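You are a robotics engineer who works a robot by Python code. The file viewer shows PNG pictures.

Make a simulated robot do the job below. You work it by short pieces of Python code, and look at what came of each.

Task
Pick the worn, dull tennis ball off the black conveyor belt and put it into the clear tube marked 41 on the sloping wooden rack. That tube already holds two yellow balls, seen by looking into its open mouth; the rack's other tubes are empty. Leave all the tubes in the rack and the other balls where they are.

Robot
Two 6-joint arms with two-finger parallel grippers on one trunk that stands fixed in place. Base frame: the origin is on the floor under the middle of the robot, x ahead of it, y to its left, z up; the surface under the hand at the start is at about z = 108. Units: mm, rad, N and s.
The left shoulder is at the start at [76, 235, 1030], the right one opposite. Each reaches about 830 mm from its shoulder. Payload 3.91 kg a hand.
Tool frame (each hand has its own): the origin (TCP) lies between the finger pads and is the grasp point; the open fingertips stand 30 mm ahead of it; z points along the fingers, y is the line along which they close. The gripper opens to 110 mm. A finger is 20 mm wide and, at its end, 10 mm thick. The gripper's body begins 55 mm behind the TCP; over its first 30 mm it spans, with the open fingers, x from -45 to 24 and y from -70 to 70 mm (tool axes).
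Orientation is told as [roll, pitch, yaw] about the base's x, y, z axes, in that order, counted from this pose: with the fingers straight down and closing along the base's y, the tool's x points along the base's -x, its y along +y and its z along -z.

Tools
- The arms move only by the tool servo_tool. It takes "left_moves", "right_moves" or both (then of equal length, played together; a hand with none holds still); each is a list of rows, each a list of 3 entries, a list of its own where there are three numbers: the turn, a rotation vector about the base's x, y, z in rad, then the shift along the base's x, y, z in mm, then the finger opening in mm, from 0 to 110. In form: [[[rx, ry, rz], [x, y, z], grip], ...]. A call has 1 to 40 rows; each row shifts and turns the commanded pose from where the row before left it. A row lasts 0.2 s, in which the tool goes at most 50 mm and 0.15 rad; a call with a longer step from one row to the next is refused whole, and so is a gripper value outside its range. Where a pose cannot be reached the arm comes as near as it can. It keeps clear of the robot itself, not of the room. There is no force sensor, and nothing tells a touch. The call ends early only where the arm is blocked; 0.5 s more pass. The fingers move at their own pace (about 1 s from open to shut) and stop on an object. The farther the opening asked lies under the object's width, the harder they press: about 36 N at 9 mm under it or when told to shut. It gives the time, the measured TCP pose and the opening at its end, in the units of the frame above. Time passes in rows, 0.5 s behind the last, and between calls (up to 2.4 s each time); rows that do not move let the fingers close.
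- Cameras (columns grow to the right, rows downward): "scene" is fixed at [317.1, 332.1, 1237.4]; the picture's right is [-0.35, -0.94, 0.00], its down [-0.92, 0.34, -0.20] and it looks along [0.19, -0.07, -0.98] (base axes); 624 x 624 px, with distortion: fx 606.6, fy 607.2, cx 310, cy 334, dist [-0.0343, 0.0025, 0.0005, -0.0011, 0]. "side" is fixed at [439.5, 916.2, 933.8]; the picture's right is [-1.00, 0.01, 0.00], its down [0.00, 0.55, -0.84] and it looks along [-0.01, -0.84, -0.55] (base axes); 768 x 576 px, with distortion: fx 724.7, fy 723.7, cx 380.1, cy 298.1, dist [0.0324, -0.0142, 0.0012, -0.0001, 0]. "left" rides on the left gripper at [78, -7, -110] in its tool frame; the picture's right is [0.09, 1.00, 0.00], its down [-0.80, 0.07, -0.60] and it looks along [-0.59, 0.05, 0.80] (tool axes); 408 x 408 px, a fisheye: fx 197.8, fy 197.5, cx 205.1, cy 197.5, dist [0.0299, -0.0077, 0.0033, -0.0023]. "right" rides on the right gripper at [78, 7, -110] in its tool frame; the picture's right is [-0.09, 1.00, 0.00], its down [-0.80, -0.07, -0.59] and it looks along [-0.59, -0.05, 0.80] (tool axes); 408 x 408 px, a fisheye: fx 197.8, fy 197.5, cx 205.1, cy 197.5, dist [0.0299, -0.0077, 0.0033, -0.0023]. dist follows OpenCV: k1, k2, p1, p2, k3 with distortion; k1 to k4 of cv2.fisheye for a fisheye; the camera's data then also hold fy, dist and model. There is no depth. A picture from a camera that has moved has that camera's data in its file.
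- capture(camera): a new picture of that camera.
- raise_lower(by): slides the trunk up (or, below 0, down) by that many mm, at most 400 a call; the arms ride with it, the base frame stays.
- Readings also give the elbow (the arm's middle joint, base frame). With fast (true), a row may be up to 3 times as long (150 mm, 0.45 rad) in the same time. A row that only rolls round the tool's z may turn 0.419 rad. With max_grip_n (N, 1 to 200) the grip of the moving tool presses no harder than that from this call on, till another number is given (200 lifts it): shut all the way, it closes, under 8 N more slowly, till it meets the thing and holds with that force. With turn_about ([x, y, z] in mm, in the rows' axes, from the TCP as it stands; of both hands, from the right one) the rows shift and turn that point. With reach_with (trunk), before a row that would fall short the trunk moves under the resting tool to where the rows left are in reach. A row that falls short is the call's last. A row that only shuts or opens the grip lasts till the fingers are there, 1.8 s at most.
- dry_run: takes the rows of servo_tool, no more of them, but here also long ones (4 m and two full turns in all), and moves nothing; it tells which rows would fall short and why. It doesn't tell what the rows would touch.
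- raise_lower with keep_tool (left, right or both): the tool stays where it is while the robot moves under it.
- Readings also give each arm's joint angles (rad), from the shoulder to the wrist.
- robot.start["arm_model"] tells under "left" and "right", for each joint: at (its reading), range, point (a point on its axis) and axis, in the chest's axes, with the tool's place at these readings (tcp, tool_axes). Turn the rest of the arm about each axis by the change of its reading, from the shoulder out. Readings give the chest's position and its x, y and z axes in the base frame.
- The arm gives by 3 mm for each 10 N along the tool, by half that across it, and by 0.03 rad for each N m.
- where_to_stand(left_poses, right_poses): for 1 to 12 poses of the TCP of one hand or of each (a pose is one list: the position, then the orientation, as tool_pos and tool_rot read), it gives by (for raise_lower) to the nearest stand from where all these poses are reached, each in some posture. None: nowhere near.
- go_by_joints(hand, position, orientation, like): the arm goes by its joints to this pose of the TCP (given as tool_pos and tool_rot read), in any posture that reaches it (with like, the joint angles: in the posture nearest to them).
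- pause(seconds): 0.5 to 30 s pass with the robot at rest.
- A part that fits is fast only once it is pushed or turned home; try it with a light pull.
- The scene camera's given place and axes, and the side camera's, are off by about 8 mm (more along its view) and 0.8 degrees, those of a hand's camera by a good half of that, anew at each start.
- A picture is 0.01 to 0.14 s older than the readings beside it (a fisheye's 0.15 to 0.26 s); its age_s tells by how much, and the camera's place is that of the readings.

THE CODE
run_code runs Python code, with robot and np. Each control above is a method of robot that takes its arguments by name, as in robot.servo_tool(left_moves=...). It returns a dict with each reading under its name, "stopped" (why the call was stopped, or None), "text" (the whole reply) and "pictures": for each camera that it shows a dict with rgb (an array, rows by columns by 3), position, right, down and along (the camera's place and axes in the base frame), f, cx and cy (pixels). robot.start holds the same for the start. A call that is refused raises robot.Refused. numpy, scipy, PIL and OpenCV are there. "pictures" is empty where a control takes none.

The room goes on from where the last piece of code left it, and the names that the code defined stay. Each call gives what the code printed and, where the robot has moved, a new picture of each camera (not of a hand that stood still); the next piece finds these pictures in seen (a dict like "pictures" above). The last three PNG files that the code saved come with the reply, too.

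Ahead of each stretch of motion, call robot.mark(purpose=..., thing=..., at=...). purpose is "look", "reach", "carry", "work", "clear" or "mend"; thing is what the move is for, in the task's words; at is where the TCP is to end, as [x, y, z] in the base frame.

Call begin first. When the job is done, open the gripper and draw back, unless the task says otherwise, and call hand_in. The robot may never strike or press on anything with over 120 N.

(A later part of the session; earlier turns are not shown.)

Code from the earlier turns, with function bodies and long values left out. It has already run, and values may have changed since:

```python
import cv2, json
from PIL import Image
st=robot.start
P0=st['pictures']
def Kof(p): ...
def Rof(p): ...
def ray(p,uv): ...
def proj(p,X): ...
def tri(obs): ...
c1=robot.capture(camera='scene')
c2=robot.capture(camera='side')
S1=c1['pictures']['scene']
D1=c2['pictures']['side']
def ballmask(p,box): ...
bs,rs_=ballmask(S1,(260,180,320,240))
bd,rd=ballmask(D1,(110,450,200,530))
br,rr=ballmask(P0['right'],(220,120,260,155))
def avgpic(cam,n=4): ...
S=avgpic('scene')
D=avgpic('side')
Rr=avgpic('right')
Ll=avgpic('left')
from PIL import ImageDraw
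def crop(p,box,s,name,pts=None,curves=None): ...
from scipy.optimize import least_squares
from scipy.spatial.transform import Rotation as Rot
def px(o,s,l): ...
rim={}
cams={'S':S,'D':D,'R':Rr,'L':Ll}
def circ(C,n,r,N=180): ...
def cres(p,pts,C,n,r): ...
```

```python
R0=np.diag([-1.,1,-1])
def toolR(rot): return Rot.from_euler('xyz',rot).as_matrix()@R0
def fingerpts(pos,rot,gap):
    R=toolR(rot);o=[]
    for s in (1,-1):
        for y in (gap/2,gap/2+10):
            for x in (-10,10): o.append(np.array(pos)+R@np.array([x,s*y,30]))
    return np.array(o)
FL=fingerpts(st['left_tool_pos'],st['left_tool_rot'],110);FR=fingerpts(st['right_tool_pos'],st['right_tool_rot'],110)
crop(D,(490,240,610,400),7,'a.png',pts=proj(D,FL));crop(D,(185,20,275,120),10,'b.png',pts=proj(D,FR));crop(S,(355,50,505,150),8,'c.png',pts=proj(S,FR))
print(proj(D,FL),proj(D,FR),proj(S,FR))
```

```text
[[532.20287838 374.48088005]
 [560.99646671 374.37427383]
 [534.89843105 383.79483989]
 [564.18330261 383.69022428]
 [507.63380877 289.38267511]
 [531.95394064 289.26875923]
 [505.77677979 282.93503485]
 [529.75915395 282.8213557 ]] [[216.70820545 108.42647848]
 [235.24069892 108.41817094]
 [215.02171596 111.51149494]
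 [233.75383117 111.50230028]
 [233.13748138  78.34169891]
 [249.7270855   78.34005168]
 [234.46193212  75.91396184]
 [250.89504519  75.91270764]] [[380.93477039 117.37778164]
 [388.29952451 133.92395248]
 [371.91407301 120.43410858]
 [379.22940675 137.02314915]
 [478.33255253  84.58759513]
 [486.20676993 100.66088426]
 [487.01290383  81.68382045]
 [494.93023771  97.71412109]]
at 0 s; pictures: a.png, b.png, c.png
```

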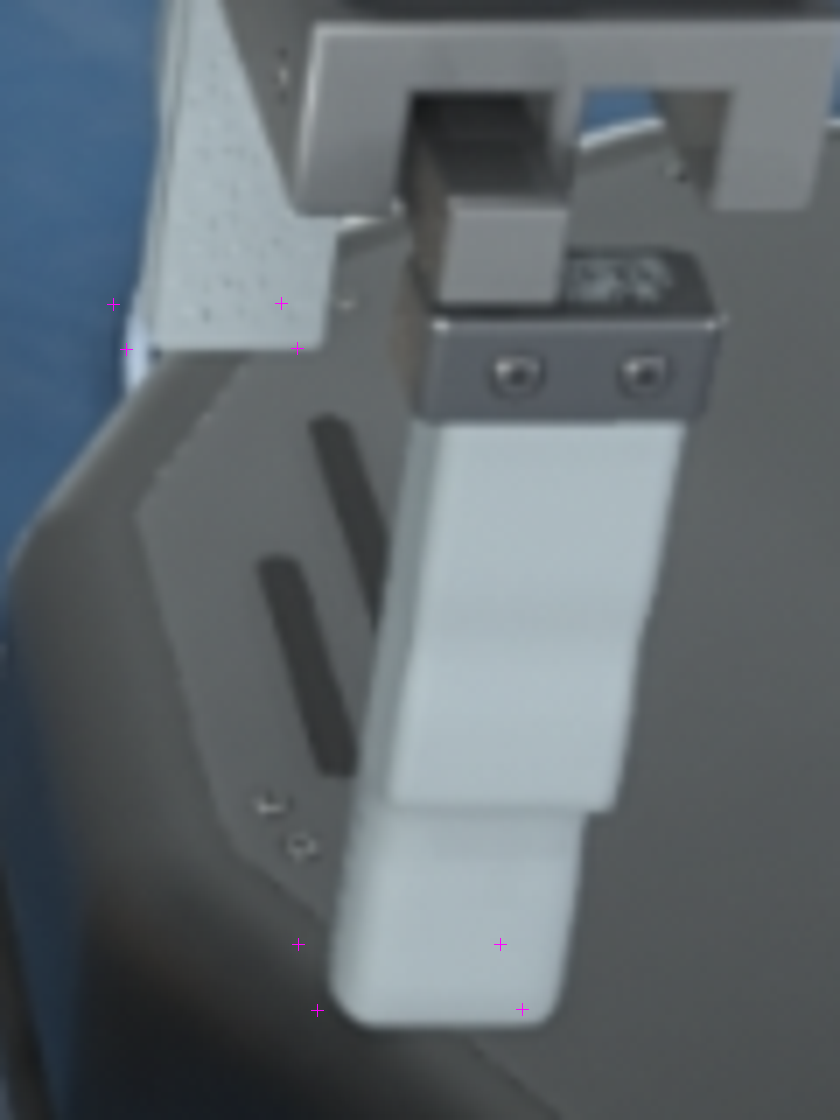

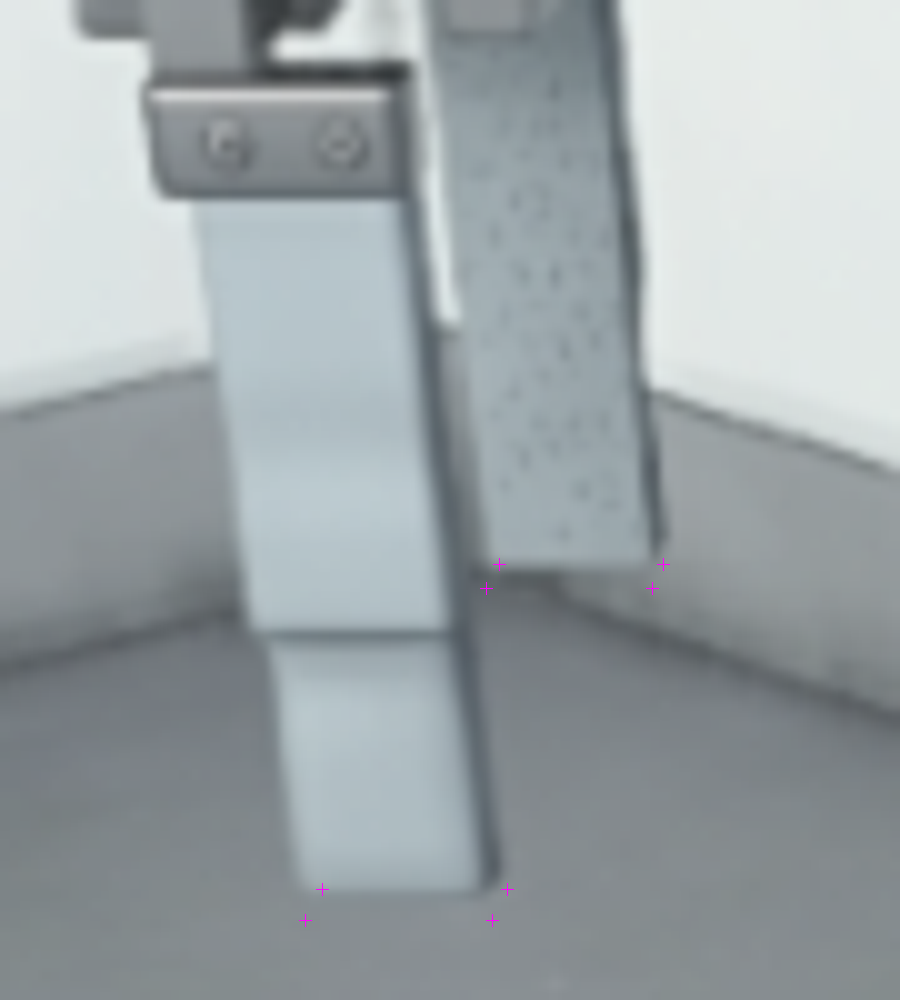

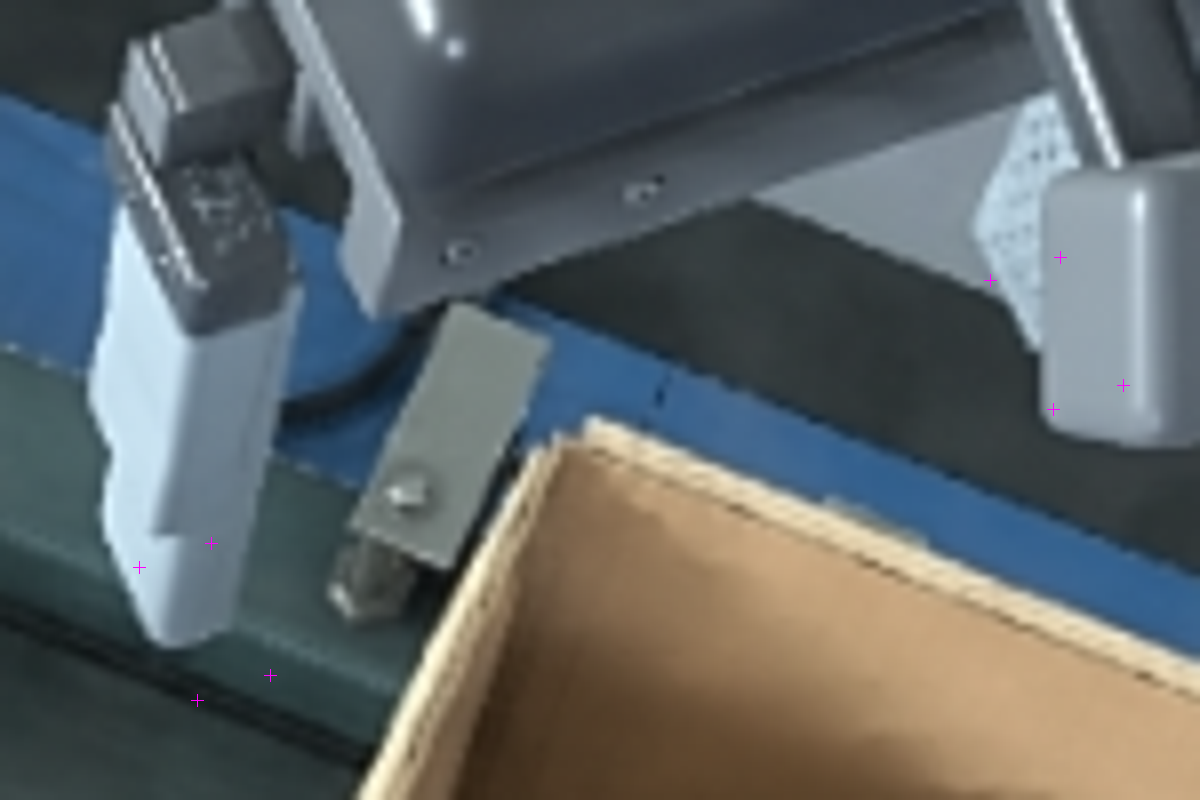

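```python
A=lambda l:px((340,0),4,l); B=lambda l:px((150,200),4,l); Cc=lambda l:px((70,20),6,l)
LM={
'led':dict(S=A((55,1136)),D=B((557,986)),R=Cc((922,383))),
'p1':dict(S=A((77,975)),D=B((359,1020)),R=Cc((836,528))),
'p2':dict(S=A((230,1042)),D=B((523,917)),R=Cc((724,441))),
'p3':dict(S=A((547,1181)),D=B((817,729)),R=Cc((496,271))),
'p4':dict(S=A((700,1247)),R=Cc((386,200))),
'bb':dict(S=A((128,960)),D=B((370,967))),
'bt1':dict(S=A((189,768)),D=B((314,503)),R=Cc((778,622))),
'bt2':dict(S=A((345,418)),D=B((52,325)),R=Cc((541,912))),
'bt3':dict(S=A((998,690)),D=B((612,88)),R=Cc((42,562))),
'bt4':dict(S=A((866,1052)),D=B((880,213)),R=Cc((212,234))),
'l1':dict(S=A((156,927)),D=B((375,847))),
'l2':dict(S=A((418,1037)),D=B((636,695))),
'l3':dict(S=A((499,1108)),D=B((729,720))),
'l4':dict(S=A((677,1152)),D=B((858,567))),
'screw':dict(S=A((24,1196)),R=Cc((965,341))),
'ball':dict(S=px((240,160),6,(307,287)),D=px((90,420),5,(306,357)),R=Cc((1022,703)),L=px((100,60),5,(170,737))),
}
known=[('D',FL[4],px((490,240),7,(152,350))),('D',FL[5],px((490,240),7,(322,348))),('D',FL[2],px((490,240),7,(345,1030))),('D',FL[3],px((490,240),7,(552,1030))),
('D',FR[4],px((185,20),10,(487,570))),('D',FR[5],px((185,20),10,(650,568))),('D',FR[2],px((185,20),10,(300,895))),('D',FR[3],px((185,20),10,(485,895))),
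('S',FR[4],px((355,50),8,(972,228))),('S',FR[5],px((355,50),8,(1032,352))),('S',FR[3],px((355,50),8,(160,655))),('S',FR[1],px((355,50),8,(235,628))),('S',FR[2],px((355,50),8,(102,520))),
('R',FR[5],Cc((380,897))),('R',FR[4],Cc((417,1020))),
('L',FL[1],px((100,60),5,(858,572))),('L',FL[0],px((100,60),5,(832,658))),('L',FL[5],px((100,60),5,(185,522))),('L',FL[4],px((100,60),5,(205,615)))]
def adj(p,x):
    q=dict(p); R=Rot.from_rotvec(x[3:6]@Rof(p)).as_matrix()
    q['position']=p['position']+x[:3]@Rof(p)
    for k in('right','down','along'): q[k]=R@p[k]
    return q
names=list(LM)
X0=np.array([tri([(cams[c],u) for c,u in LM[k].items()])[0] for k in names])
def unpack(x):
    cs={c:adj(cams[c],x[6*i:6*i+6]) for i,c in enumerate('SDRL')}
    return cs,x[24:30],x[30:33],x[33:].reshape(-1,3)
def f(x):
    cs,T,nr,X=unpack(x);o=[]
    for k,Xk in zip(names,X):
        for c,u in LM[k].items(): o.append((proj(cs[c],Xk)-u)/0.6)
    for c,Xk,u in known: o.append((proj(cs[c],Xk)-u)/1.0)
    for j,t in enumerate((41,42)):
        for c in 'SDR': o.append(cres(cs[c],rim[t,c],T[3*j:3*j+3],np.r_[nr[:2],1],nr[2])/0.8)
    for i,c in enumerate('SDRL'):
        k=1 if c in 'SD' else .55
        o.append(x[6*i:6*i+3]/(np.array([5,5,9])*k));o.append(x[6*i+3:6*i+6]/(0.01*k))
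    return np.concatenate(o)
r=least_squares(f,np.r_[np.zeros(24),485,335,364,442,378,403,.46,-.46,37,X0.ravel()],x_scale='jac',loss='soft_l1')
cs,T,nr,X=unpack(r.x)
np.set_printoptions(suppress=True,precision=3,linewidth=150)
print(r.x[:24].reshape(4,6),T,nr,np.std(r.fun))
for k,Xk in zip(names,X): print(k,Xk.round(1))
xBA=r.x.copy(); XL=dict(zip(names,X))
for c,Xk,u in known: print(c,(proj(cs[c],Xk)-u).round(1),end=';')
for c,rad in (('S',105.5/6),('D',124/5)):
    print(np.linalg.norm(XL['ball']-cs[c]['position']), rad/cs[c]['f']*((XL['ball']-cs[c]['position'])@cs[c]['along']))
crop(S,(120,380,330,624),4,'a.png');crop(D,(280,400,768,576),3,'b.png');crop(Ll,(100,0,408,230),4,'c.png')
```

```text
[[ 5.323 -3.77   5.733 -0.011 -0.     0.001]
 [ 0.679 -2.127  8.607 -0.003 -0.003  0.001]
 [ 0.529 -2.594  7.545 -0.     0.003 -0.   ]
 [ 0.954 -4.426 -3.827  0.002 -0.011  0.002]] [484.848 331.761 360.175 441.954 375.499 401.212] [ 0.464 -0.47  36.683] 0.4726271589840598
led [569.  148.6 174.5]
p1 [655.8  98.4 107.3]
p2 [598.7  40.6 105.8]
p3 [481.7 -75.7 106. ]
p4 [ 425.9 -133.2  102.4]
bb [654.7  72.4 109.7]
bt1 [651.4  71.5 334.8]
bt2 [772.4 -47.6 335.1]
bt3 [ 571.4 -248.9  332.7]
bt4 [ 452.4 -131.8  334.8]
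l1 [647.4  67.6 168.5]
l2 [555.  -25.6 167. ]
l3 [519.7 -63.  122. ]
l4 [ 464.1 -116.6  164.2]
screw [548.7 171.5 170.6]
ball [759.6 200.3 141.2]
D [-0.5  0.2];D [-0.   0.4];D [ 0.  -0.3];D [ 0.3 -0.5];D [-0.4 -0.4];D [ 0.1 -0.3];D [-0.2  0.6];D [0.3 0.6];S [-0.5 -0.4];S [-0.1  0.5];S [ 0.4 -0.2];S [ 0.2 -0. ];S [ 0.2 -0.2];R [-0.2 -0.5];R [ 0.1 -0.2];L [ 0.2 -1.3];L [-0.3  1.1];L [ 1.2 -1.1];L [-0.5  1. ];1183.279032868069 33.554981263233614
1107.7435891901412 35.05816960385192
at 0 s; pictures: a.png, b.png, c.png
```

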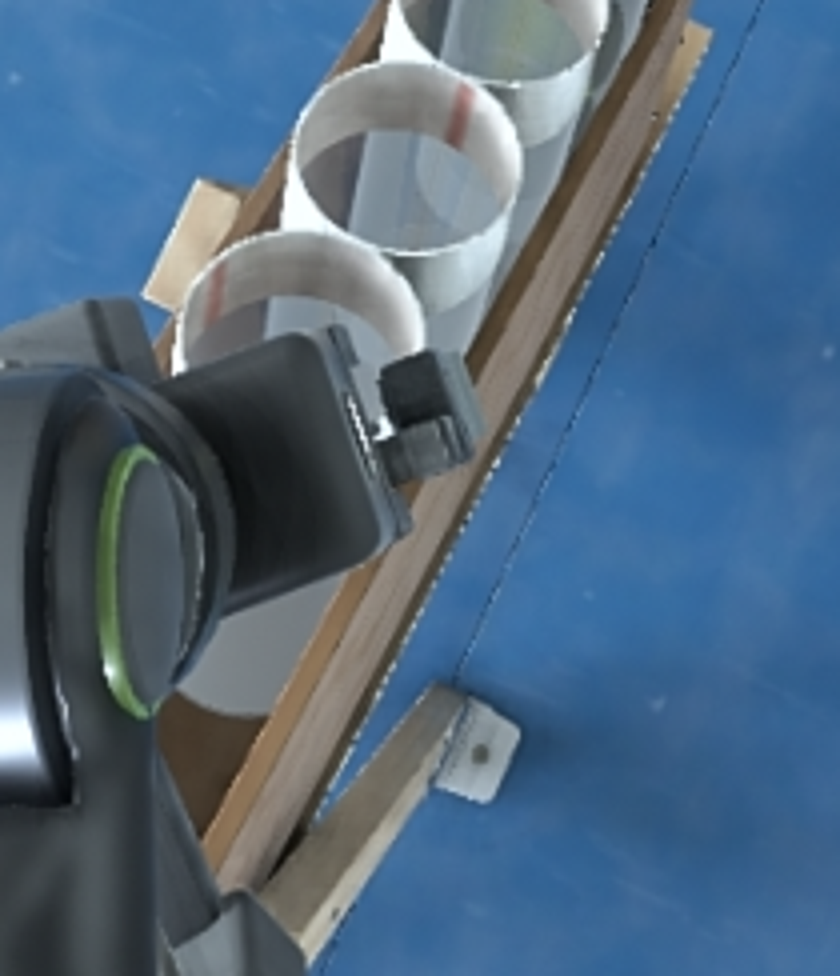

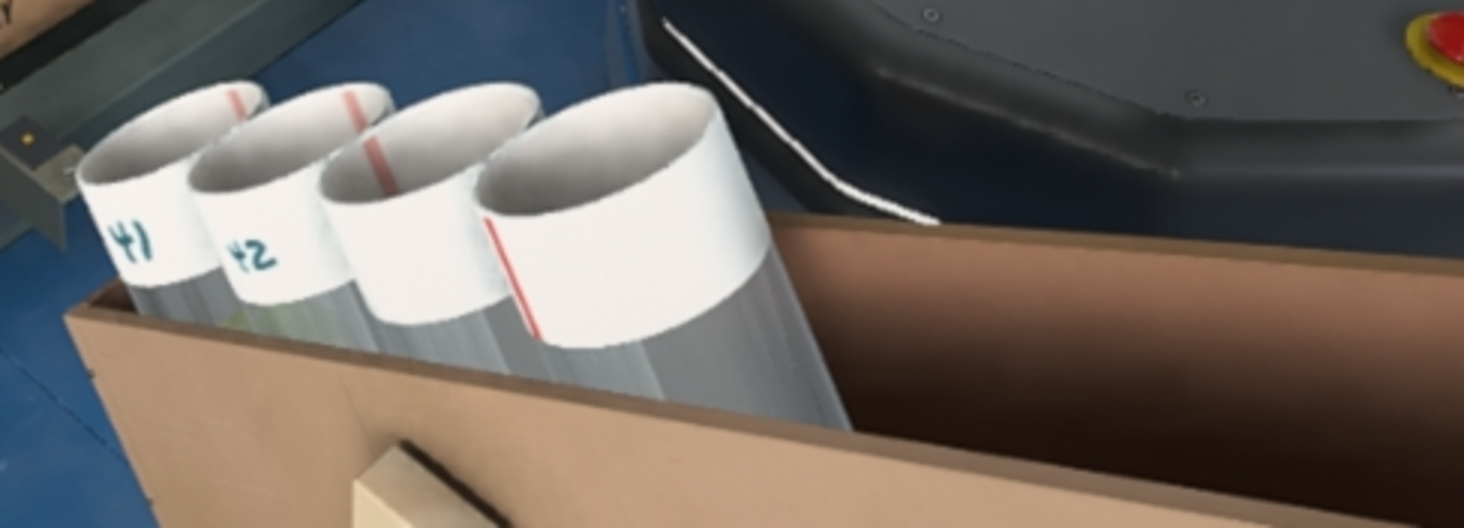

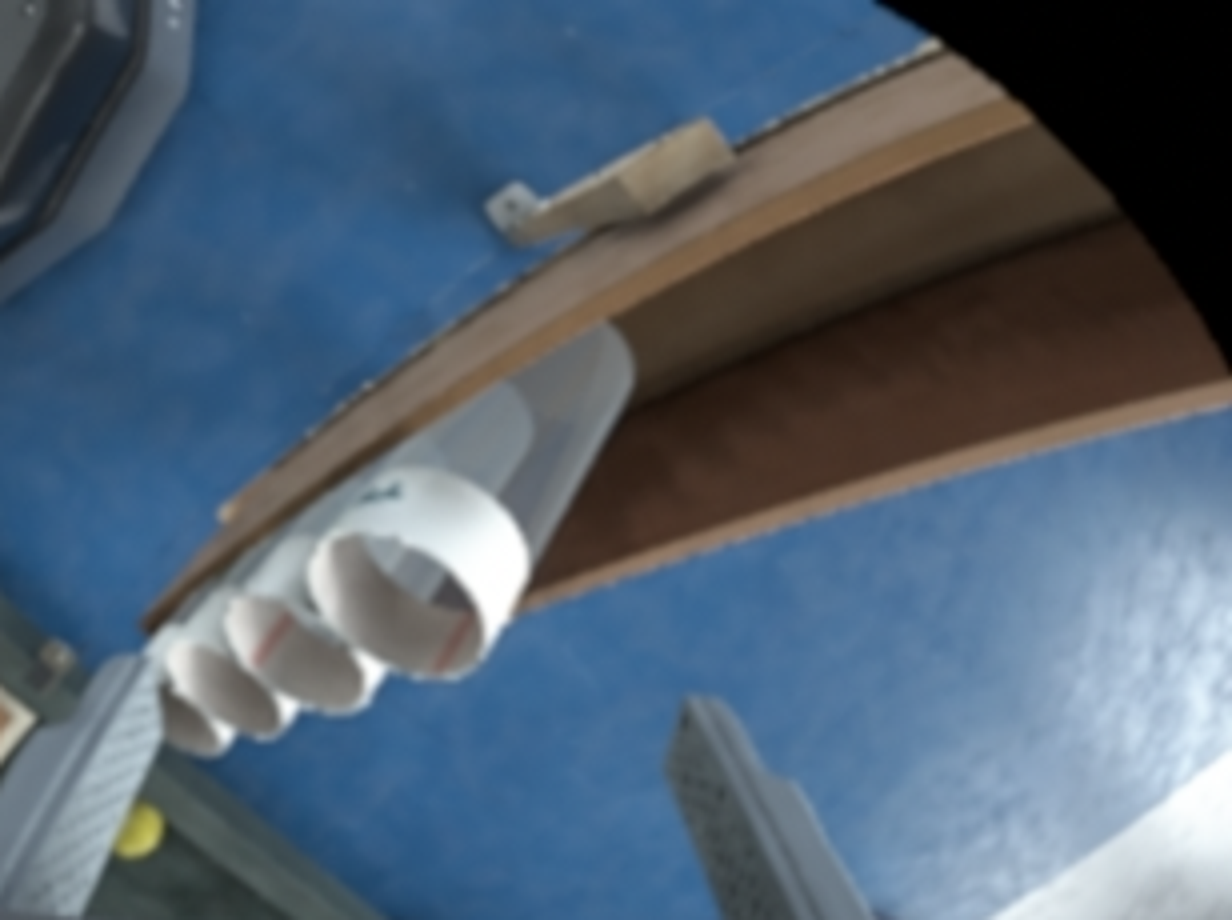

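```python
AM=st['arm_model']; CH0=np.array(st['chest position']); CA=np.array(st['chest axes']).T
def fk(h,q,dz=0):
    m=AM[h];Rm=np.eye(3);t=np.zeros(3);pts=[];axs=[]
    for i in range(7):
        p=np.array(m['point'][i]);a=np.array(m['axis'][i]);pts.append(Rm@p+t);axs.append(Rm@a)
        if i==2: continue
        Ri=Rot.from_rotvec(a/np.linalg.norm(a)*(q[i]-m['at'][i])).as_matrix()
        t=Rm@(p-Ri@p)+t;Rm=Rm@Ri
    tcp=Rm@np.array(m['tcp'])+t;Rt=Rm@np.array(m['tool_axes']).T
    o=CH0+[0,0,dz]
    return CA@tcp+o,CA@Rt,np.array(pts)@CA.T+o
def ik(h,pos,R,dz,q0):
    m=AM[h];idx=[0,1,3,4,5,6];rg=np.array(m['range'])[idx]
    def g(x):
        q=np.zeros(7);q[idx]=x;p,Rt,_=fk(h,q,dz)
        return np.r_[p-pos,200*Rot.from_matrix(Rt@R.T).as_rotvec()]
    r=least_squares(g,np.clip(np.array(q0)[idx],rg[:,0]+1e-3,rg[:,1]-1e-3),bounds=(rg[:,0],rg[:,1]))
    q=np.zeros(7);q[idx]=r.x;return q,np.linalg.norm(r.fun)
def torot(R): return Rot.from_matrix(R@R0).as_euler('xyz')
print(fk('left',st['left_joint angles']))
def onz(p,uv,z):
    d=ray(p,uv);return p['position']+d*(z-p['position'][2])/d[2]
# rail: inner top edge and outer top edge by two views
def line2(p1,a1,b1,p2,a2,b2):
    n1=np.cross(ray(p1,a1),ray(p1,b1));n2=np.cross(ray(p2,a2),ray(p2,b2))
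    out=[]
    for a in (a1,b1):
        d=ray(p1,a);out.append(p1['position']+d*((p2['position']-p1['position'])@n2)/(d@n2))
    return np.array(out)
s_=lambda l:px((240,160),6,l);d_=lambda l:px((90,420),5,l)
print('inner',line2(cs['D'],d_((0,660)),d_((750,178)),cs['S'],s_((0,278)),s_((960,686))))
print('outer',line2(cs['D'],d_((80,775)),d_((930,210)),cs['S'],s_((0,420)),s_((620,695))))
print([onz(cs['S'],s_(u),140) for u in ((0,278),(960,686))])
print([onz(cs['D'],d_(u),140) for u in ((0,660),(750,178))])
print([onz(cs['R'],Cc(u),140) for u in ((415,155),(1075,660))])
M41=T[:3].copy();M42=T[3:].copy();N=np.r_[nr[:2],1];N/=np.linalg.norm(N);U=(M42-M41);print(np.linalg.norm(U));U/=np.linalg.norm(U);print(N,U,N@U)
rackc=tri([(cs['D'],px((280,400),3,(65,315))),(cs['S'],px((205,315),10,(370,235)))]);print(rackc)
for c,u in (('S',px((205,315),10,(950,445))),): 
    X_=tri([(cs['S'],u),(cs['L'],px((100,0),4,(142,628))),(cs['R'],px((280,10),12,(45,410)))]);print(X_,(X_[0]-M41)@N,(X_[0]-M41)@U,(X_[0]-M41)@np.cross(N,U))
ball=XL['ball'].copy()
for yaw in (-45,-30,-15,0):
  for lean in (20,30,40,50):
    R=Rot.from_euler('z',yaw,degrees=True).as_matrix()@Rot.from_euler('y',-lean,degrees=True).as_matrix()@R0
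    pos=ball-R[:,2]*18
    w=robot.where_to_stand(left_poses=[list(pos)+list(torot(R))])
    print(yaw,lean,w['text'])
```

```text
(array([318.832, 467.365, 640.348]), array([[-1.   ,  0.002,  0.002],
       [ 0.002,  1.   ,  0.003],
       [-0.002,  0.003, -1.   ]]), array([[  79.222,  164.776, 1029.686],
       [  75.147,  234.679, 1030.102],
       [  57.237,  322.688,  975.889],
       [  34.767,  529.356,  844.568],
       [ 128.527,  520.182,  832.31 ],
       [ 318.293,  466.873,  830.354],
       [ 318.502,  466.984,  775.352]]))
inner [[808.142 306.041 148.957]
 [644.125 139.946 148.091]]
outer [[780.183 335.07  142.101]
 [590.448 149.096 143.742]]
[array([797.173, 290.723, 140.   ]), array([564.047,  55.224, 140.   ])]
[array([812.373, 299.147, 140.   ]), array([646.248, 132.009, 140.   ])]
[array([ 409.872, -101.389,  140.   ]), array([735.447, 231.941, 140.   ])]
73.73595662453371
[ 0.387 -0.392  0.834] [-0.582  0.593  0.557] 0.006311070928848948
(array([521.681, 365.35 , 300.72 ]), [2.8, 2.8])
(array([456.922, 293.001, 293.958]), [0.9, 0.7, 0.3]) -50.846049093994075 -43.59871750777171 46.99402191093959
-45 20 by: None
-45 30 by: None
-45 40 by: None
-45 50 by: None
-30 20 by: None
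-30 30 by: None
-30 40 by: None
-30 50 by: -500.0
-15 20 by: None
-15 30 by: None
-15 40 by: -500.0
-15 50 by: -500.0
0 20 by: None
0 30 by: None
0 40 by: -500.0
0 50 by: -500.0
at 0 s; pictures: scene, side
```

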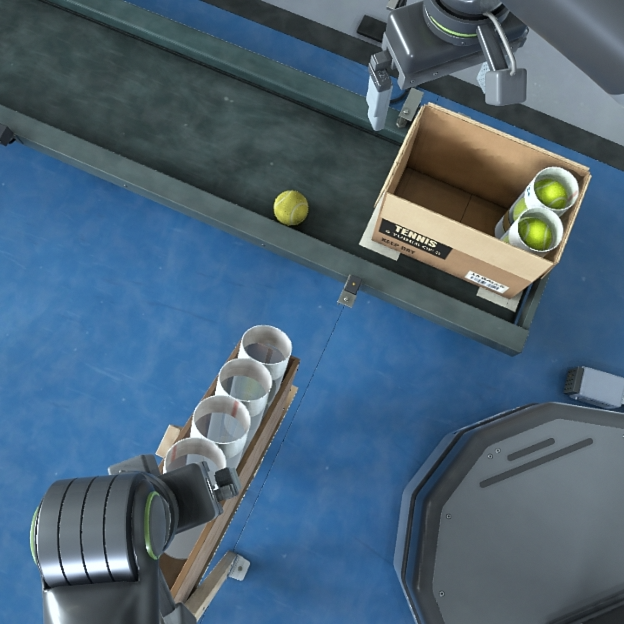

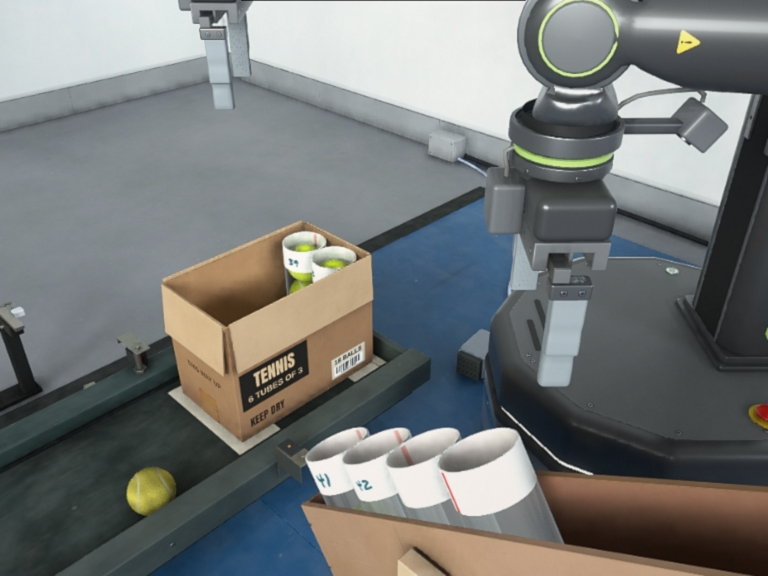

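```python
W=np.cross(N,U);W/=np.linalg.norm(W);U=np.cross(W,N)
e1=np.array([.703,.711,0]);e1/=np.linalg.norm(e1);e2=np.array([e1[1],-e1[0],0]);ez=np.array([0,0,1.])
def sdbox(P,o,ax,lo,hi):
    c=(P-o)@np.array(ax).T;lo=np.array(lo);hi=np.array(hi)
    d=np.maximum(lo-c,c-hi);return np.linalg.norm(np.maximum(d,0),axis=1)+np.minimum(d.max(1),0)
bo=np.r_[ball[:2],0]
for k in('led','screw','bt1','bt2','bt3','bt4'): print(k,((XL[k]-bo)@np.array([e1,e2,ez]).T).round(0))
def sdtube(P,i):
    c=P-(M41+U*73.7*i);h=c@N;r=np.linalg.norm(c-np.outer(h,N),axis=1)
    d=np.c_[r-37.5,np.maximum(h,-240-h)];return np.linalg.norm(np.maximum(d,0),axis=1)+np.minimum(d.max(1),0)
OBS={'belt':lambda P:P[:,2]-108,
'rail':lambda P:sdbox(P,bo,[e1,e2,ez],[-500,-82,0],[900,-37,148]),
'sensor':lambda P:sdbox(P,bo,[e1,e2,ez],[-185,-145,100],[-155,-80,178]),
'box':lambda P:sdbox(P,bo,[e1,e2,ez],[-460,0,108],[-158,192,338]),
'tubes':lambda P:np.min([sdtube(P,i) for i in range(4)],0),
'rack':lambda P:sdbox(P,M41,[U,W,N],[-46,-49,-260],[900,49,-48])}
def boxpts(lo,hi,step=6):
    g=[np.linspace(a,b,max(2,int((b-a)/step)+1)) for a,b in zip(lo,hi)]
    G=np.stack(np.meshgrid(*g),-1).reshape(-1,3)
    m=(np.isclose(G,lo)|np.isclose(G,hi)).sum(1)>=2
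    return G[m]
def handpts(gap,h='left'):
    F=[]
    for s in(1,-1):
        a=boxpts([-10,gap/2,5],[10,gap/2+10,30],3);b=boxpts([-12,gap/2,-55],[12,gap/2+16,8],3)
        F+= [a*[1,s,1],b*[1,s,1]]
    cy=-7 if h=='left' else 7
    return {'fing':np.vstack(F),'body':np.vstack([boxpts([-45,-70,-85],[24,70,-55]),boxpts([-50,-70,-135],[30,70,-85])]),'cam':boxpts([66,cy-17,-142],[108,cy+17,-100])}
def clear(h,q,dz,gap):
    p,R,J=fk(h,q,dz);out={}
    parts={k:(v@R.T+p,0) for k,v in handpts(gap,h).items()}
    seg=lambda a,b:np.linspace(a,b,20)
    parts['upper']=(seg(J[1],J[3]),60);parts['fore']=(seg(J[3],J[5]),50);parts['wrist']=(seg(J[5],p-R[:,2]*140),48)
    for k,(P,r_) in parts.items():
        for o,fn in OBS.items(): out[k,o]=fn(P).min()-r_
    return out
def worst(c,n=5): return ' '.join(f'{k[0]}/{k[1]}:{v:.0f}' for k,v in sorted(c.items(),key=lambda t:t[1])[:n])
def ori(yaw,lean,roll): return Rot.from_euler('z',yaw,degrees=True).as_matrix()@Rot.from_euler('y',-lean,degrees=True).as_matrix()@R0@Rot.from_euler('z',roll,degrees=True).as_matrix()
qL0=np.array(st['left_joint angles']);qR0=np.array(st['right_joint angles'])
for dz in(-500,):
 for yaw in (-30,-20,-10,0):
  for lean in (35,42,50):
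   for roll in (0,20):
    R=ori(yaw,lean,roll);pos=ball-R[:,2]*18
    q,e=ik('left',pos,R,dz,[1,0,0,.7,0,-.5,0])
    if e<1: print(dz,yaw,lean,roll,q.round(2),fk('left',q,dz)[2][3].round(0),worst(clear('left',q,dz,85)))
    else: print(dz,yaw,lean,roll,'short',round(e))
pL,RL,_=fk('left',qL0);pL=np.array(st['left_tool_pos'])
crop(D,(470,0,768,300),3,'a.png',curves=[proj(cs['D'],v@toolR(st['left_tool_rot']).T+pL) for v in handpts(110).values()])
```

```text
led [-171.  -99.  174.]
screw [-169. -130.  171.]
bt1 [-168.   14.  335.]
bt2 [-167.  183.  335.]
bt3 [-452.  182.  333.]
bt4 [-452.   15.  335.]
-500 -30 35 0 [ 0.84  0.2   0.    0.78  0.52 -1.07 -0.55] [366. 270. 319.] fore/rack:-19 fore/tubes:-9 fing/rail:3 fing/belt:18 upper/rack:19
-500 -30 35 20 [ 0.84  0.2   0.    0.78  0.52 -1.07 -0.9 ] [366. 270. 319.] fore/rack:-19 fore/tubes:-9 fing/rail:7 fing/belt:8 upper/rack:19
-500 -30 42 0 [ 0.77  0.21  0.    0.86  0.6  -0.98 -0.59] [348. 278. 300.] fore/rack:-35 fore/tubes:-9 fing/rail:1 fing/belt:18 upper/rack:26
-500 -30 42 20 [ 0.77  0.21  0.    0.86  0.6  -0.98 -0.94] [348. 278. 300.] fore/rack:-35 fore/tubes:-9 fing/rail:2 fing/belt:6 body/rail:16
-500 -30 50 0 [ 0.7   0.21  0.    0.91  0.72 -0.86 -0.67] [331. 285. 284.] fore/rack:-38 fore/tubes:-9 fing/rail:-2 fing/belt:18 body/rail:22
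-500 -30 50 20 [ 0.7   0.21  0.    0.91  0.72 -0.86 -1.02] [331. 285. 284.] fore/rack:-38 fore/tubes:-9 fing/rail:-1 body/rail:4 fing/belt:5
-500 -20 35 0 [ 0.81  0.16  0.    0.86  0.37 -1.06 -0.31] [357. 260. 308.] fore/rack:-12 fing/rail:-3 fore/tubes:6 fing/belt:18 upper/rack:32
-500 -20 35 20 [ 0.81  0.16  0.    0.86  0.37 -1.06 -0.66] [357. 260. 308.] fore/rack:-12 fore/tubes:6 fing/belt:8 fing/rail:15 body/rail:26
-500 -20 42 0 [ 0.73  0.17  0.    0.95  0.41 -0.96 -0.33] [339. 266. 288.] fore/rack:-19 fing/rail:-3 fore/tubes:9 fing/belt:18 body/rail:31
-500 -20 42 20 [ 0.73  0.17  0.    0.95  0.41 -0.96 -0.68] [339. 266. 288.] fore/rack:-19 fing/belt:6 fore/tubes:9 fing/rail:11 body/rail:16
-500 -20 50 0 [ 0.66  0.17  0.    1.    0.48 -0.82 -0.39] [320. 271. 271.] fore/rack:-17 fing/rail:-6 fore/tubes:12 fing/belt:18 body/rail:22
-500 -20 50 20 [ 0.66  0.17  0.    1.    0.48 -0.82 -0.74] [320. 271. 271.] fore/rack:-17 body/rail:4 fing/belt:5 fing/rail:5 fore/tubes:12
-500 -10 35 0 [ 0.79  0.13  0.    0.9   0.21 -1.06 -0.08] [353. 249. 301.] fing/rail:-6 fore/rack:1 fing/belt:18 fore/tubes:22 body/rail:39
-500 -10 35 20 [ 0.79  0.13  0.    0.9   0.21 -1.06 -0.43] [353. 249. 301.] fore/rack:1 fing/belt:8 fing/rail:8 fore/tubes:22 body/rail:27
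-500 -10 42 0 [ 0.72  0.12  0.    0.99  0.21 -0.96 -0.09] [333. 252. 282.] fing/rail:-7 fore/rack:-1 fing/belt:18 fore/tubes:27 cam/sensor:30
-500 -10 42 20 [ 0.72  0.12  0.    0.99  0.21 -0.96 -0.44] [333. 252. 282.] fore/rack:-1 fing/belt:6 fing/rail:7 body/rail:16 fore/tubes:27
-500 -10 50 0 [ 0.64  0.11  0.    1.05  0.22 -0.81 -0.11] [313. 254. 264.] fing/rail:-9 fore/rack:4 fing/belt:18 body/rail:22 cam/rail:22
-500 -10 50 20 [ 0.64  0.11  0.    1.05  0.22 -0.81 -0.46] [313. 254. 264.] fore/rack:4 body/rail:4 fing/belt:5 fing/rail:6 cam/belt:25
-500 0 35 0 [ 0.79  0.09  0.    0.91  0.05 -1.07  0.15] [352. 236. 300.] fing/rail:-7 fore/rack:17 fing/belt:18 cam/sensor:24 cam/rail:30
-500 0 35 20 [ 0.79  0.09  0.    0.91  0.05 -1.07 -0.2 ] [352. 236. 300.] fing/rail:4 fing/belt:8 fore/rack:17 body/rail:32 fore/tubes:37
-500 0 42 0 [ 0.72  0.08  0.    1.    0.01 -0.97  0.16] [332. 236. 280.] fing/rail:-8 cam/sensor:11 cam/rail:17 fing/belt:18 fore/rack:19
-500 0 42 20 [ 0.72  0.08  0.    1.    0.01 -0.97 -0.19] [332. 236. 280.] fing/rail:3 fing/belt:6 fore/rack:19 body/rail:23 cam/rail:33
-500 0 50 0 [ 0.64  0.06  0.    1.06 -0.03 -0.82  0.17] [312. 235. 262.] fing/rail:-10 cam/sensor:3 cam/rail:6 fing/belt:18 body/rail:22
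-500 0 50 20 [ 0.64  0.06  0.    1.06 -0.03 -0.82 -0.18] [312. 235. 262.] fing/rail:3 fing/belt:5 body/rail:12 cam/rail:21 cam/belt:25
at 0 s; pictures: a.png
```

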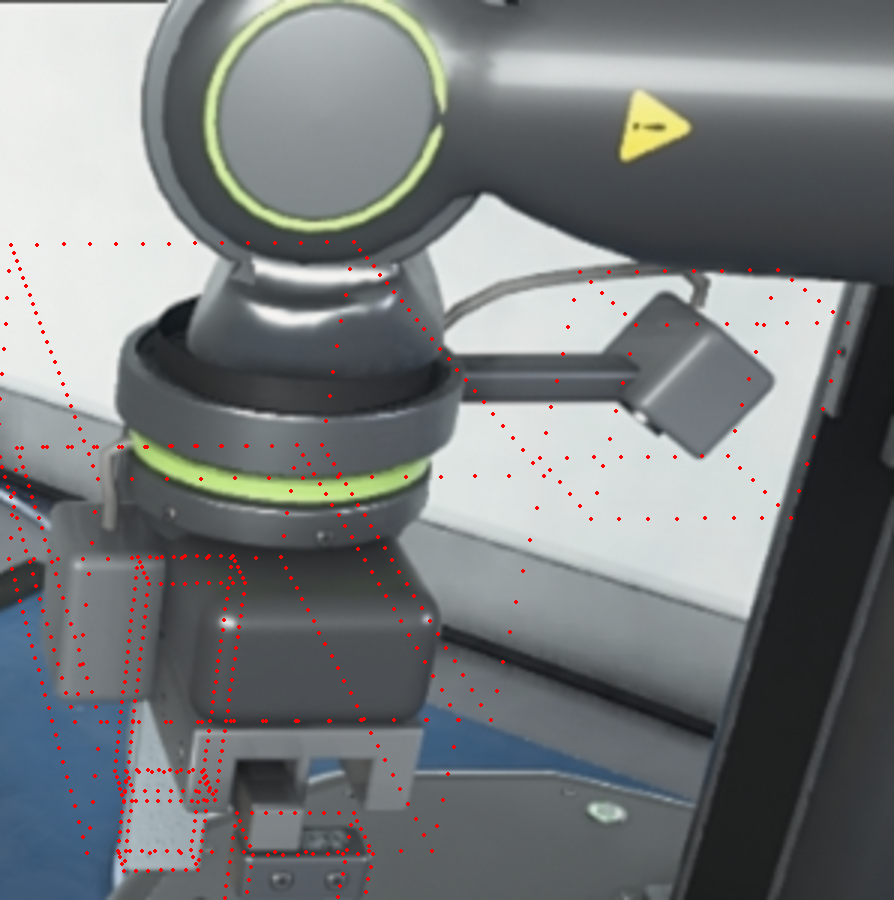

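```python
def clear(h,q,dz,gap):
    p,R,J=fk(h,q,dz);out={}
    parts={k:(v@R.T+p,0) for k,v in handpts(gap,h).items()}
    seg=lambda a,b:np.linspace(a,b,20)
    parts['upper']=(seg(J[1],J[3]),58);parts['fore']=(seg(J[3],J[5]),45);parts['wrist']=(seg(J[5],p-R[:,2]*140),42)
    for k,(P,r_) in parts.items():
        for o,fn in OBS.items(): out[k,o]=fn(P).min()-r_
    return out
res=[]
for dz in(-500,-515):
 for yaw in (-12,-8,-4,0,5):
  for lean in (28,31,34,37):
   for roll in (12,16,20,24):
    R=ori(yaw,lean,roll);pos=ball+[0,0,2]-R[:,2]*18
    q,e=ik('left',pos,R,dz,[.8,0.1,0,.9,0,-1,0])
    if e>1: continue
    c=clear('left',q,dz,84)
    res.append((min(c['fing','rail'],c['fing','belt'],c['fore','rack']-10),dz,yaw,lean,roll,q,c))
res.sort(key=lambda t:-t[0])
for s,dz,yaw,lean,roll,q,c in res[:16]:
    R=ori(yaw,lean,roll);pos=ball+[0,0,2]-R[:,2]*18
    print(round(s,1),dz,yaw,lean,roll,q.round(2),worst(c,4),robot.where_to_stand(left_poses=[list(pos)+list(torot(R))])['text'])
print('base',tri([(cs['S'],(497,452)),(cs['D'],(535,356))]),[onz(cs['S'],u,200).round() for u in ((395,560),(402,490),(450,430),(555,403))])
print('small box',onz(cs['S'],(595,385),40))
R=ori(-5,35,18);pos=ball+[0,0,2]-R[:,2]*18
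p0=np.array(st['left_tool_pos']);Rs=toolR(st['left_tool_rot'])
d=robot.dry_run(left_moves=[[list(Rot.from_matrix(R@Rs.T).as_rotvec()),list(pos+[0,0,500]-p0),84]]);print(d['text'])
```

```text
10.4 -500 -4 28 24 [ 0.88  0.11  0.    0.78  0.14 -1.16 -0.37] fing/belt:10 fing/rail:11 fore/rack:22 fore/tubes:28 by: None
8.2 -500 -8 28 24 [ 0.88  0.13  0.    0.78  0.19 -1.15 -0.45] fing/belt:10 fing/rail:13 fore/rack:18 fore/tubes:23 by: None
8.2 -500 -8 28 20 [ 0.88  0.13  0.    0.78  0.19 -1.15 -0.38] fing/rail:9 fing/belt:12 fore/rack:18 fore/tubes:23 by: None
8.1 -500 0 28 24 [ 0.88  0.1   0.    0.78  0.09 -1.16 -0.28] fing/rail:8 fing/belt:10 fore/rack:26 fore/tubes:33 by: None
8.1 -515 0 28 24 [ 0.89  0.11  0.    0.83  0.09 -1.21 -0.28] fing/rail:8 fing/belt:10 fore/rack:22 fore/tubes:35 by: None
8.1 -500 0 31 24 [ 0.84  0.1   0.    0.85  0.07 -1.13 -0.28] fing/rail:8 fing/belt:9 fore/rack:23 fore/tubes:36 by: None
8.1 -515 0 31 24 [ 0.85  0.1   0.    0.89  0.08 -1.18 -0.27] fing/rail:8 fing/belt:9 fore/rack:20 body/rail:36 by: None
8.1 -500 -4 31 24 [ 0.84  0.11  0.    0.85  0.13 -1.12 -0.36] fing/belt:9 fing/rail:11 fore/rack:18 fore/tubes:31 by: None
8.0 -515 0 34 24 [ 0.81  0.1   0.    0.94  0.06 -1.14 -0.27] fing/rail:8 fing/belt:8 fore/rack:20 body/rail:32 by: -500.0
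8.0 -500 0 34 24 [ 0.81  0.09  0.    0.9   0.06 -1.09 -0.27] fing/rail:8 fing/belt:8 fore/rack:22 body/rail:32 by: -500.0
7.6 -500 -4 28 20 [ 0.88  0.11  0.    0.78  0.14 -1.16 -0.3 ] fing/rail:8 fing/belt:12 fore/rack:22 fore/tubes:28 by: None
7.4 -500 -4 31 20 [ 0.84  0.11  0.    0.85  0.13 -1.12 -0.29] fing/rail:7 fing/belt:11 fore/rack:18 fore/tubes:31 by: None
7.4 -515 0 37 24 [ 0.78  0.09  0.    0.99  0.04 -1.1  -0.27] fing/belt:7 fing/rail:8 fore/rack:21 body/rail:28 by: -500.0
7.4 -500 0 37 24 [ 0.77  0.09  0.    0.94  0.04 -1.05 -0.27] fing/belt:7 fing/rail:8 fore/rack:21 body/rail:28 by: -500.0
7.0 -515 -4 28 24 [ 0.88  0.12  0.    0.83  0.14 -1.2  -0.36] fing/belt:10 fing/rail:11 fore/rack:17 fore/tubes:30 by: None
7.0 -515 -4 28 20 [ 0.88  0.12  0.    0.83  0.14 -1.2  -0.29] fing/rail:8 fing/belt:12 fore/rack:17 fore/tubes:30 by: None
base (array([208.897,  51.822, 261.769]), [3.9, 3.9]) [array([107., 259., 200.]), array([205., 206., 200.]), array([268.,  93., 200.]), array([246., -93., 200.])]
small box [ 237.809 -248.108   40.   ]
every row is in reach
at 0 s; pictures: scene, side
```

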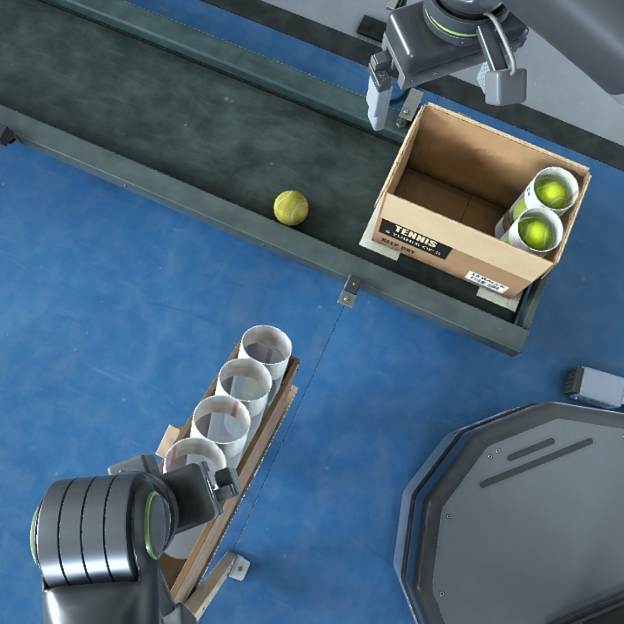

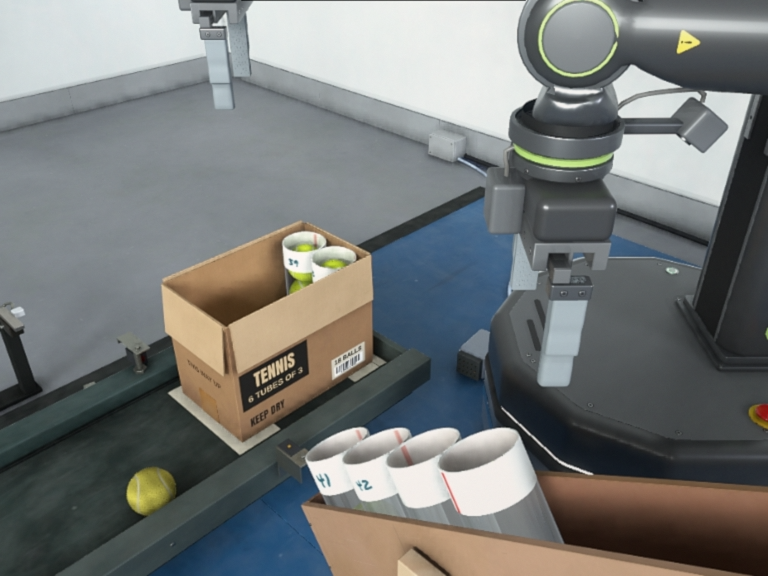

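```python
def smooth(n):
    t=np.linspace(0,1,n+1);v=np.minimum(1,np.minimum((t[:-1]+.5/n),(1-t[:-1]-.5/n))/0.25)
    v=np.sin(v*np.pi/2);return np.r_[0,np.cumsum(v)/v.sum()]
def path(p0,Ra,p1,Rb,g0,g1,n,ctrl=None):
    s=smooth(n);rv=Rot.from_matrix(Rb@Ra.T).as_rotvec();p0=np.array(p0,float);p1=np.array(p1,float)
    if ctrl is None: P=p0+np.outer(s,p1-p0)
    else:
        t=np.linspace(0,1,400)[:,None];c=[p0]+[np.array(k,float) for k in ctrl]+[p1];from math import comb
        m=len(c)-1;Bz=sum(comb(m,i)*t**i*(1-t)**(m-i)*c[i] for i in range(m+1))
        L=np.r_[0,np.cumsum(np.linalg.norm(np.diff(Bz,axis=0),axis=1))];L/=L[-1]
        P=np.c_[[np.interp(s,L,Bz[:,k]) for k in range(3)]].T
    rows=[[[float(v) for v in rv*(s[i+1]-s[i])],[float(v) for v in P[i+1]-P[i]],float(g1)] for i in range(n)]
    poses=[(P[i],Rot.from_rotvec(rv*s[i]).as_matrix()@Ra) for i in range(n+1)]
    return rows,poses
def check(h,poses,dz,q,gap,every=3):
    for i,(p,R) in enumerate(poses):
        q,e=ik(h,p,R,dz,q)
        if i%every==0 or i==len(poses)-1: print(h,i,p.round(0),round(e,1),q.round(2),fk(h,q,dz)[2][3].round(0),worst(clear(h,q,dz,gap),3))
    return q
Rg=ori(-2,32,23);pg=ball+[0,0,2]-Rg[:,2]*18
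ppre=pg-Rg[:,2]*60+[0,0,30]
print(Rg,pg,ppre,torot(Rg))
rowsL,posesL=path(st['left_tool_pos'],toolR(st['left_tool_rot']),ppre+[0,0,500],Rg,110,84,16)
Rp=ori(-20,20,0);pp=np.array([560,-420,740.])
rowsR,posesR=path(st['right_tool_pos'],toolR(st['right_tool_rot']),pp,Rp,110,110,16)
qa=check('left',posesL,0,qL0,84);qb=check('right',posesR,0,qR0,110)
for dz in(-200,-300,-400,-450,-500): print(dz,worst(clear('left',qa,dz,84),3),'|',worst(clear('right',qb,dz,110),3))
_,ps=path(ppre,Rg,pg,Rg,84,84,6,ctrl=[pg-Rg[:,2]*60]);check('left',ps,-500,qa,84,1)
print(max(np.linalg.norm(r_[1]) for r_ in rowsL+rowsR))
print(robot.dry_run(left_moves=rowsL+[[[0,0,0],list(pg-ppre),84]],right_moves=rowsR+[[[0,0,0],[0,0,0],110]])['text'])
```

```text
[[-0.767  0.363  0.53 ]
 [ 0.418  0.908 -0.018]
 [-0.488  0.207 -0.848]] [750.062 200.659 158.448] [718.286 201.769 239.331] [ 0.239 -0.51  -0.499]
left 0 [321. 468. 642.] 0.0 [-0.23  1.01  0.    1.96  0.98 -1.56  0.27] [ 37. 530. 846.] fing/tubes:112 fing/rack:117 body/rack:175
left 3 [369. 436. 654.] 0.0 [-0.07  0.87  0.    1.97  0.86 -1.7   0.23] [ 77. 502. 802.] fing/tubes:124 fing/rack:160 upper/rack:171
left 6 [459. 376. 676.] 0.0 [ 0.18  0.6   0.    1.92  0.6  -1.84  0.09] [161. 429. 749.] upper/rack:180 fore/rack:193 fing/tubes:193
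left 9 [550. 315. 698.] 0.0 [ 0.4   0.37  0.    1.77  0.35 -1.82 -0.09] [238. 352. 738.] upper/tubes:219 upper/rack:225 fore/tubes:232
left 12 [641. 254. 720.] 0.0 [ 0.59  0.21  0.    1.53  0.18 -1.66 -0.22] [302. 288. 759.] upper/tubes:255 fore/tubes:268 upper/rack:288
left 15 [712. 206. 738.] 0.0 [ 0.76  0.12  0.    1.27  0.11 -1.47 -0.28] [346. 250. 794.] upper/tubes:305 fore/tubes:318 upper/rack:345
left 16 [718. 202. 739.] 0.0 [ 0.78  0.12  0.    1.25  0.1  -1.45 -0.28] [349. 247. 797.] upper/tubes:310 fore/tubes:323 upper/rack:350
right 0 [601.  89. 704.] 0.0 [ 1.08 -0.38  0.    0.67 -0.07 -1.7   0.54] [353. -61. 876.] fing/box:336 fing/tubes:373 fing/rack:421
right 3 [596.  27. 709.] 0.0 [ 0.89 -0.34  0.    1.03 -0.17 -1.86  0.44] [331. -86. 826.] fing/box:341 fing/tubes:404 body/box:425
right 6 [587. -88. 717.] 0.0 [ 0.71 -0.2   0.    1.41 -0.17 -1.99  0.32] [ 311. -144.  777.] fing/box:347 upper/box:399 fore/box:412
right 9 [ 578. -204.  725.] 4.7 [ 0.6   0.05  0.    1.63  0.01 -2.01  0.32] [ 298. -235.  751.] fing/box:352 upper/box:391 fore/box:404
right 12 [ 568. -321.  733.] 0.0 [ 0.52  0.37  0.    1.72  0.29 -1.95  0.42] [ 277. -347.  759.] fing/box:363 body/box:441 upper/box:441
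right 15 [ 561. -412.  739.] 0.0 [ 0.44  0.63  0.    1.69  0.51 -1.79  0.48] [ 244. -430.  787.] fing/box:381 body/box:452 cam/box:483
right 16 [ 560. -420.  740.] 0.0 [ 0.44  0.65  0.    1.69  0.53 -1.78  0.48] [ 241. -436.  790.] fing/box:383 body/box:453 cam/box:485
-200 upper/tubes:157 fore/tubes:170 fing/box:185 | fing/box:197 body/box:259 cam/box:303
-300 upper/tubes:97 fore/tubes:109 fing/box:110 | fing/box:121 body/box:168 cam/box:223
-400 fore/tubes:57 body/box:63 upper/tubes:63 | fing/box:87 body/box:95 cam/box:158
-450 fore/tubes:32 body/box:49 fore/rack:51 | fing/box:83 body/box:83 wrist/box:132
-500 fore/rack:25 fore/tubes:25 body/box:39 | fing/box:83 body/box:83 fing/belt:100
left 0 [718. 202. 239.] 0.0 [ 0.78  0.12  0.    1.25  0.1  -1.45 -0.28] [349. 247. 297.] fore/rack:25 fore/tubes:25 body/box:39
left 1 [719. 202. 231.] 0.0 [ 0.77  0.11  0.    1.23  0.1  -1.42 -0.28] [347. 246. 295.] fore/rack:23 fore/tubes:26 body/box:37
left 2 [723. 202. 213.] 0.0 [ 0.77  0.11  0.    1.18  0.09 -1.37 -0.29] [346. 245. 294.] fore/rack:21 fore/tubes:28 body/box:35
left 3 [729. 201. 197.] 0.0 [ 0.77  0.11  0.    1.11  0.09 -1.3  -0.29] [347. 243. 295.] fore/rack:20 fing/rail:28 fore/tubes:30
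left 4 [737. 201. 181.] 0.0 [ 0.79  0.1   0.    1.02  0.09 -1.23 -0.3 ] [351. 241. 299.] fing/rail:14 fore/rack:19 fing/belt:32
left 5 [745. 201. 166.] 0.0 [ 0.81  0.1   0.    0.92  0.09 -1.16 -0.3 ] [357. 239. 306.] fing/rail:9 fing/belt:17 fore/rack:19
left 6 [750. 201. 158.] 0.0 [ 0.83  0.1   0.    0.87  0.1  -1.12 -0.3 ] [361. 238. 310.] fing/rail:9 fing/belt:9 fore/rack:20
38.98574190717105
right hand would fall short: row 8, 9 (row 8: joint 5 at its end (1 is at the shoulder); short by 10.0 mm and 0.0 rad; another posture of the arm reaches the last pose; with reach_with the robot looks for a place from which the rows are in reach)
at 0 s; pictures: scene, side
```

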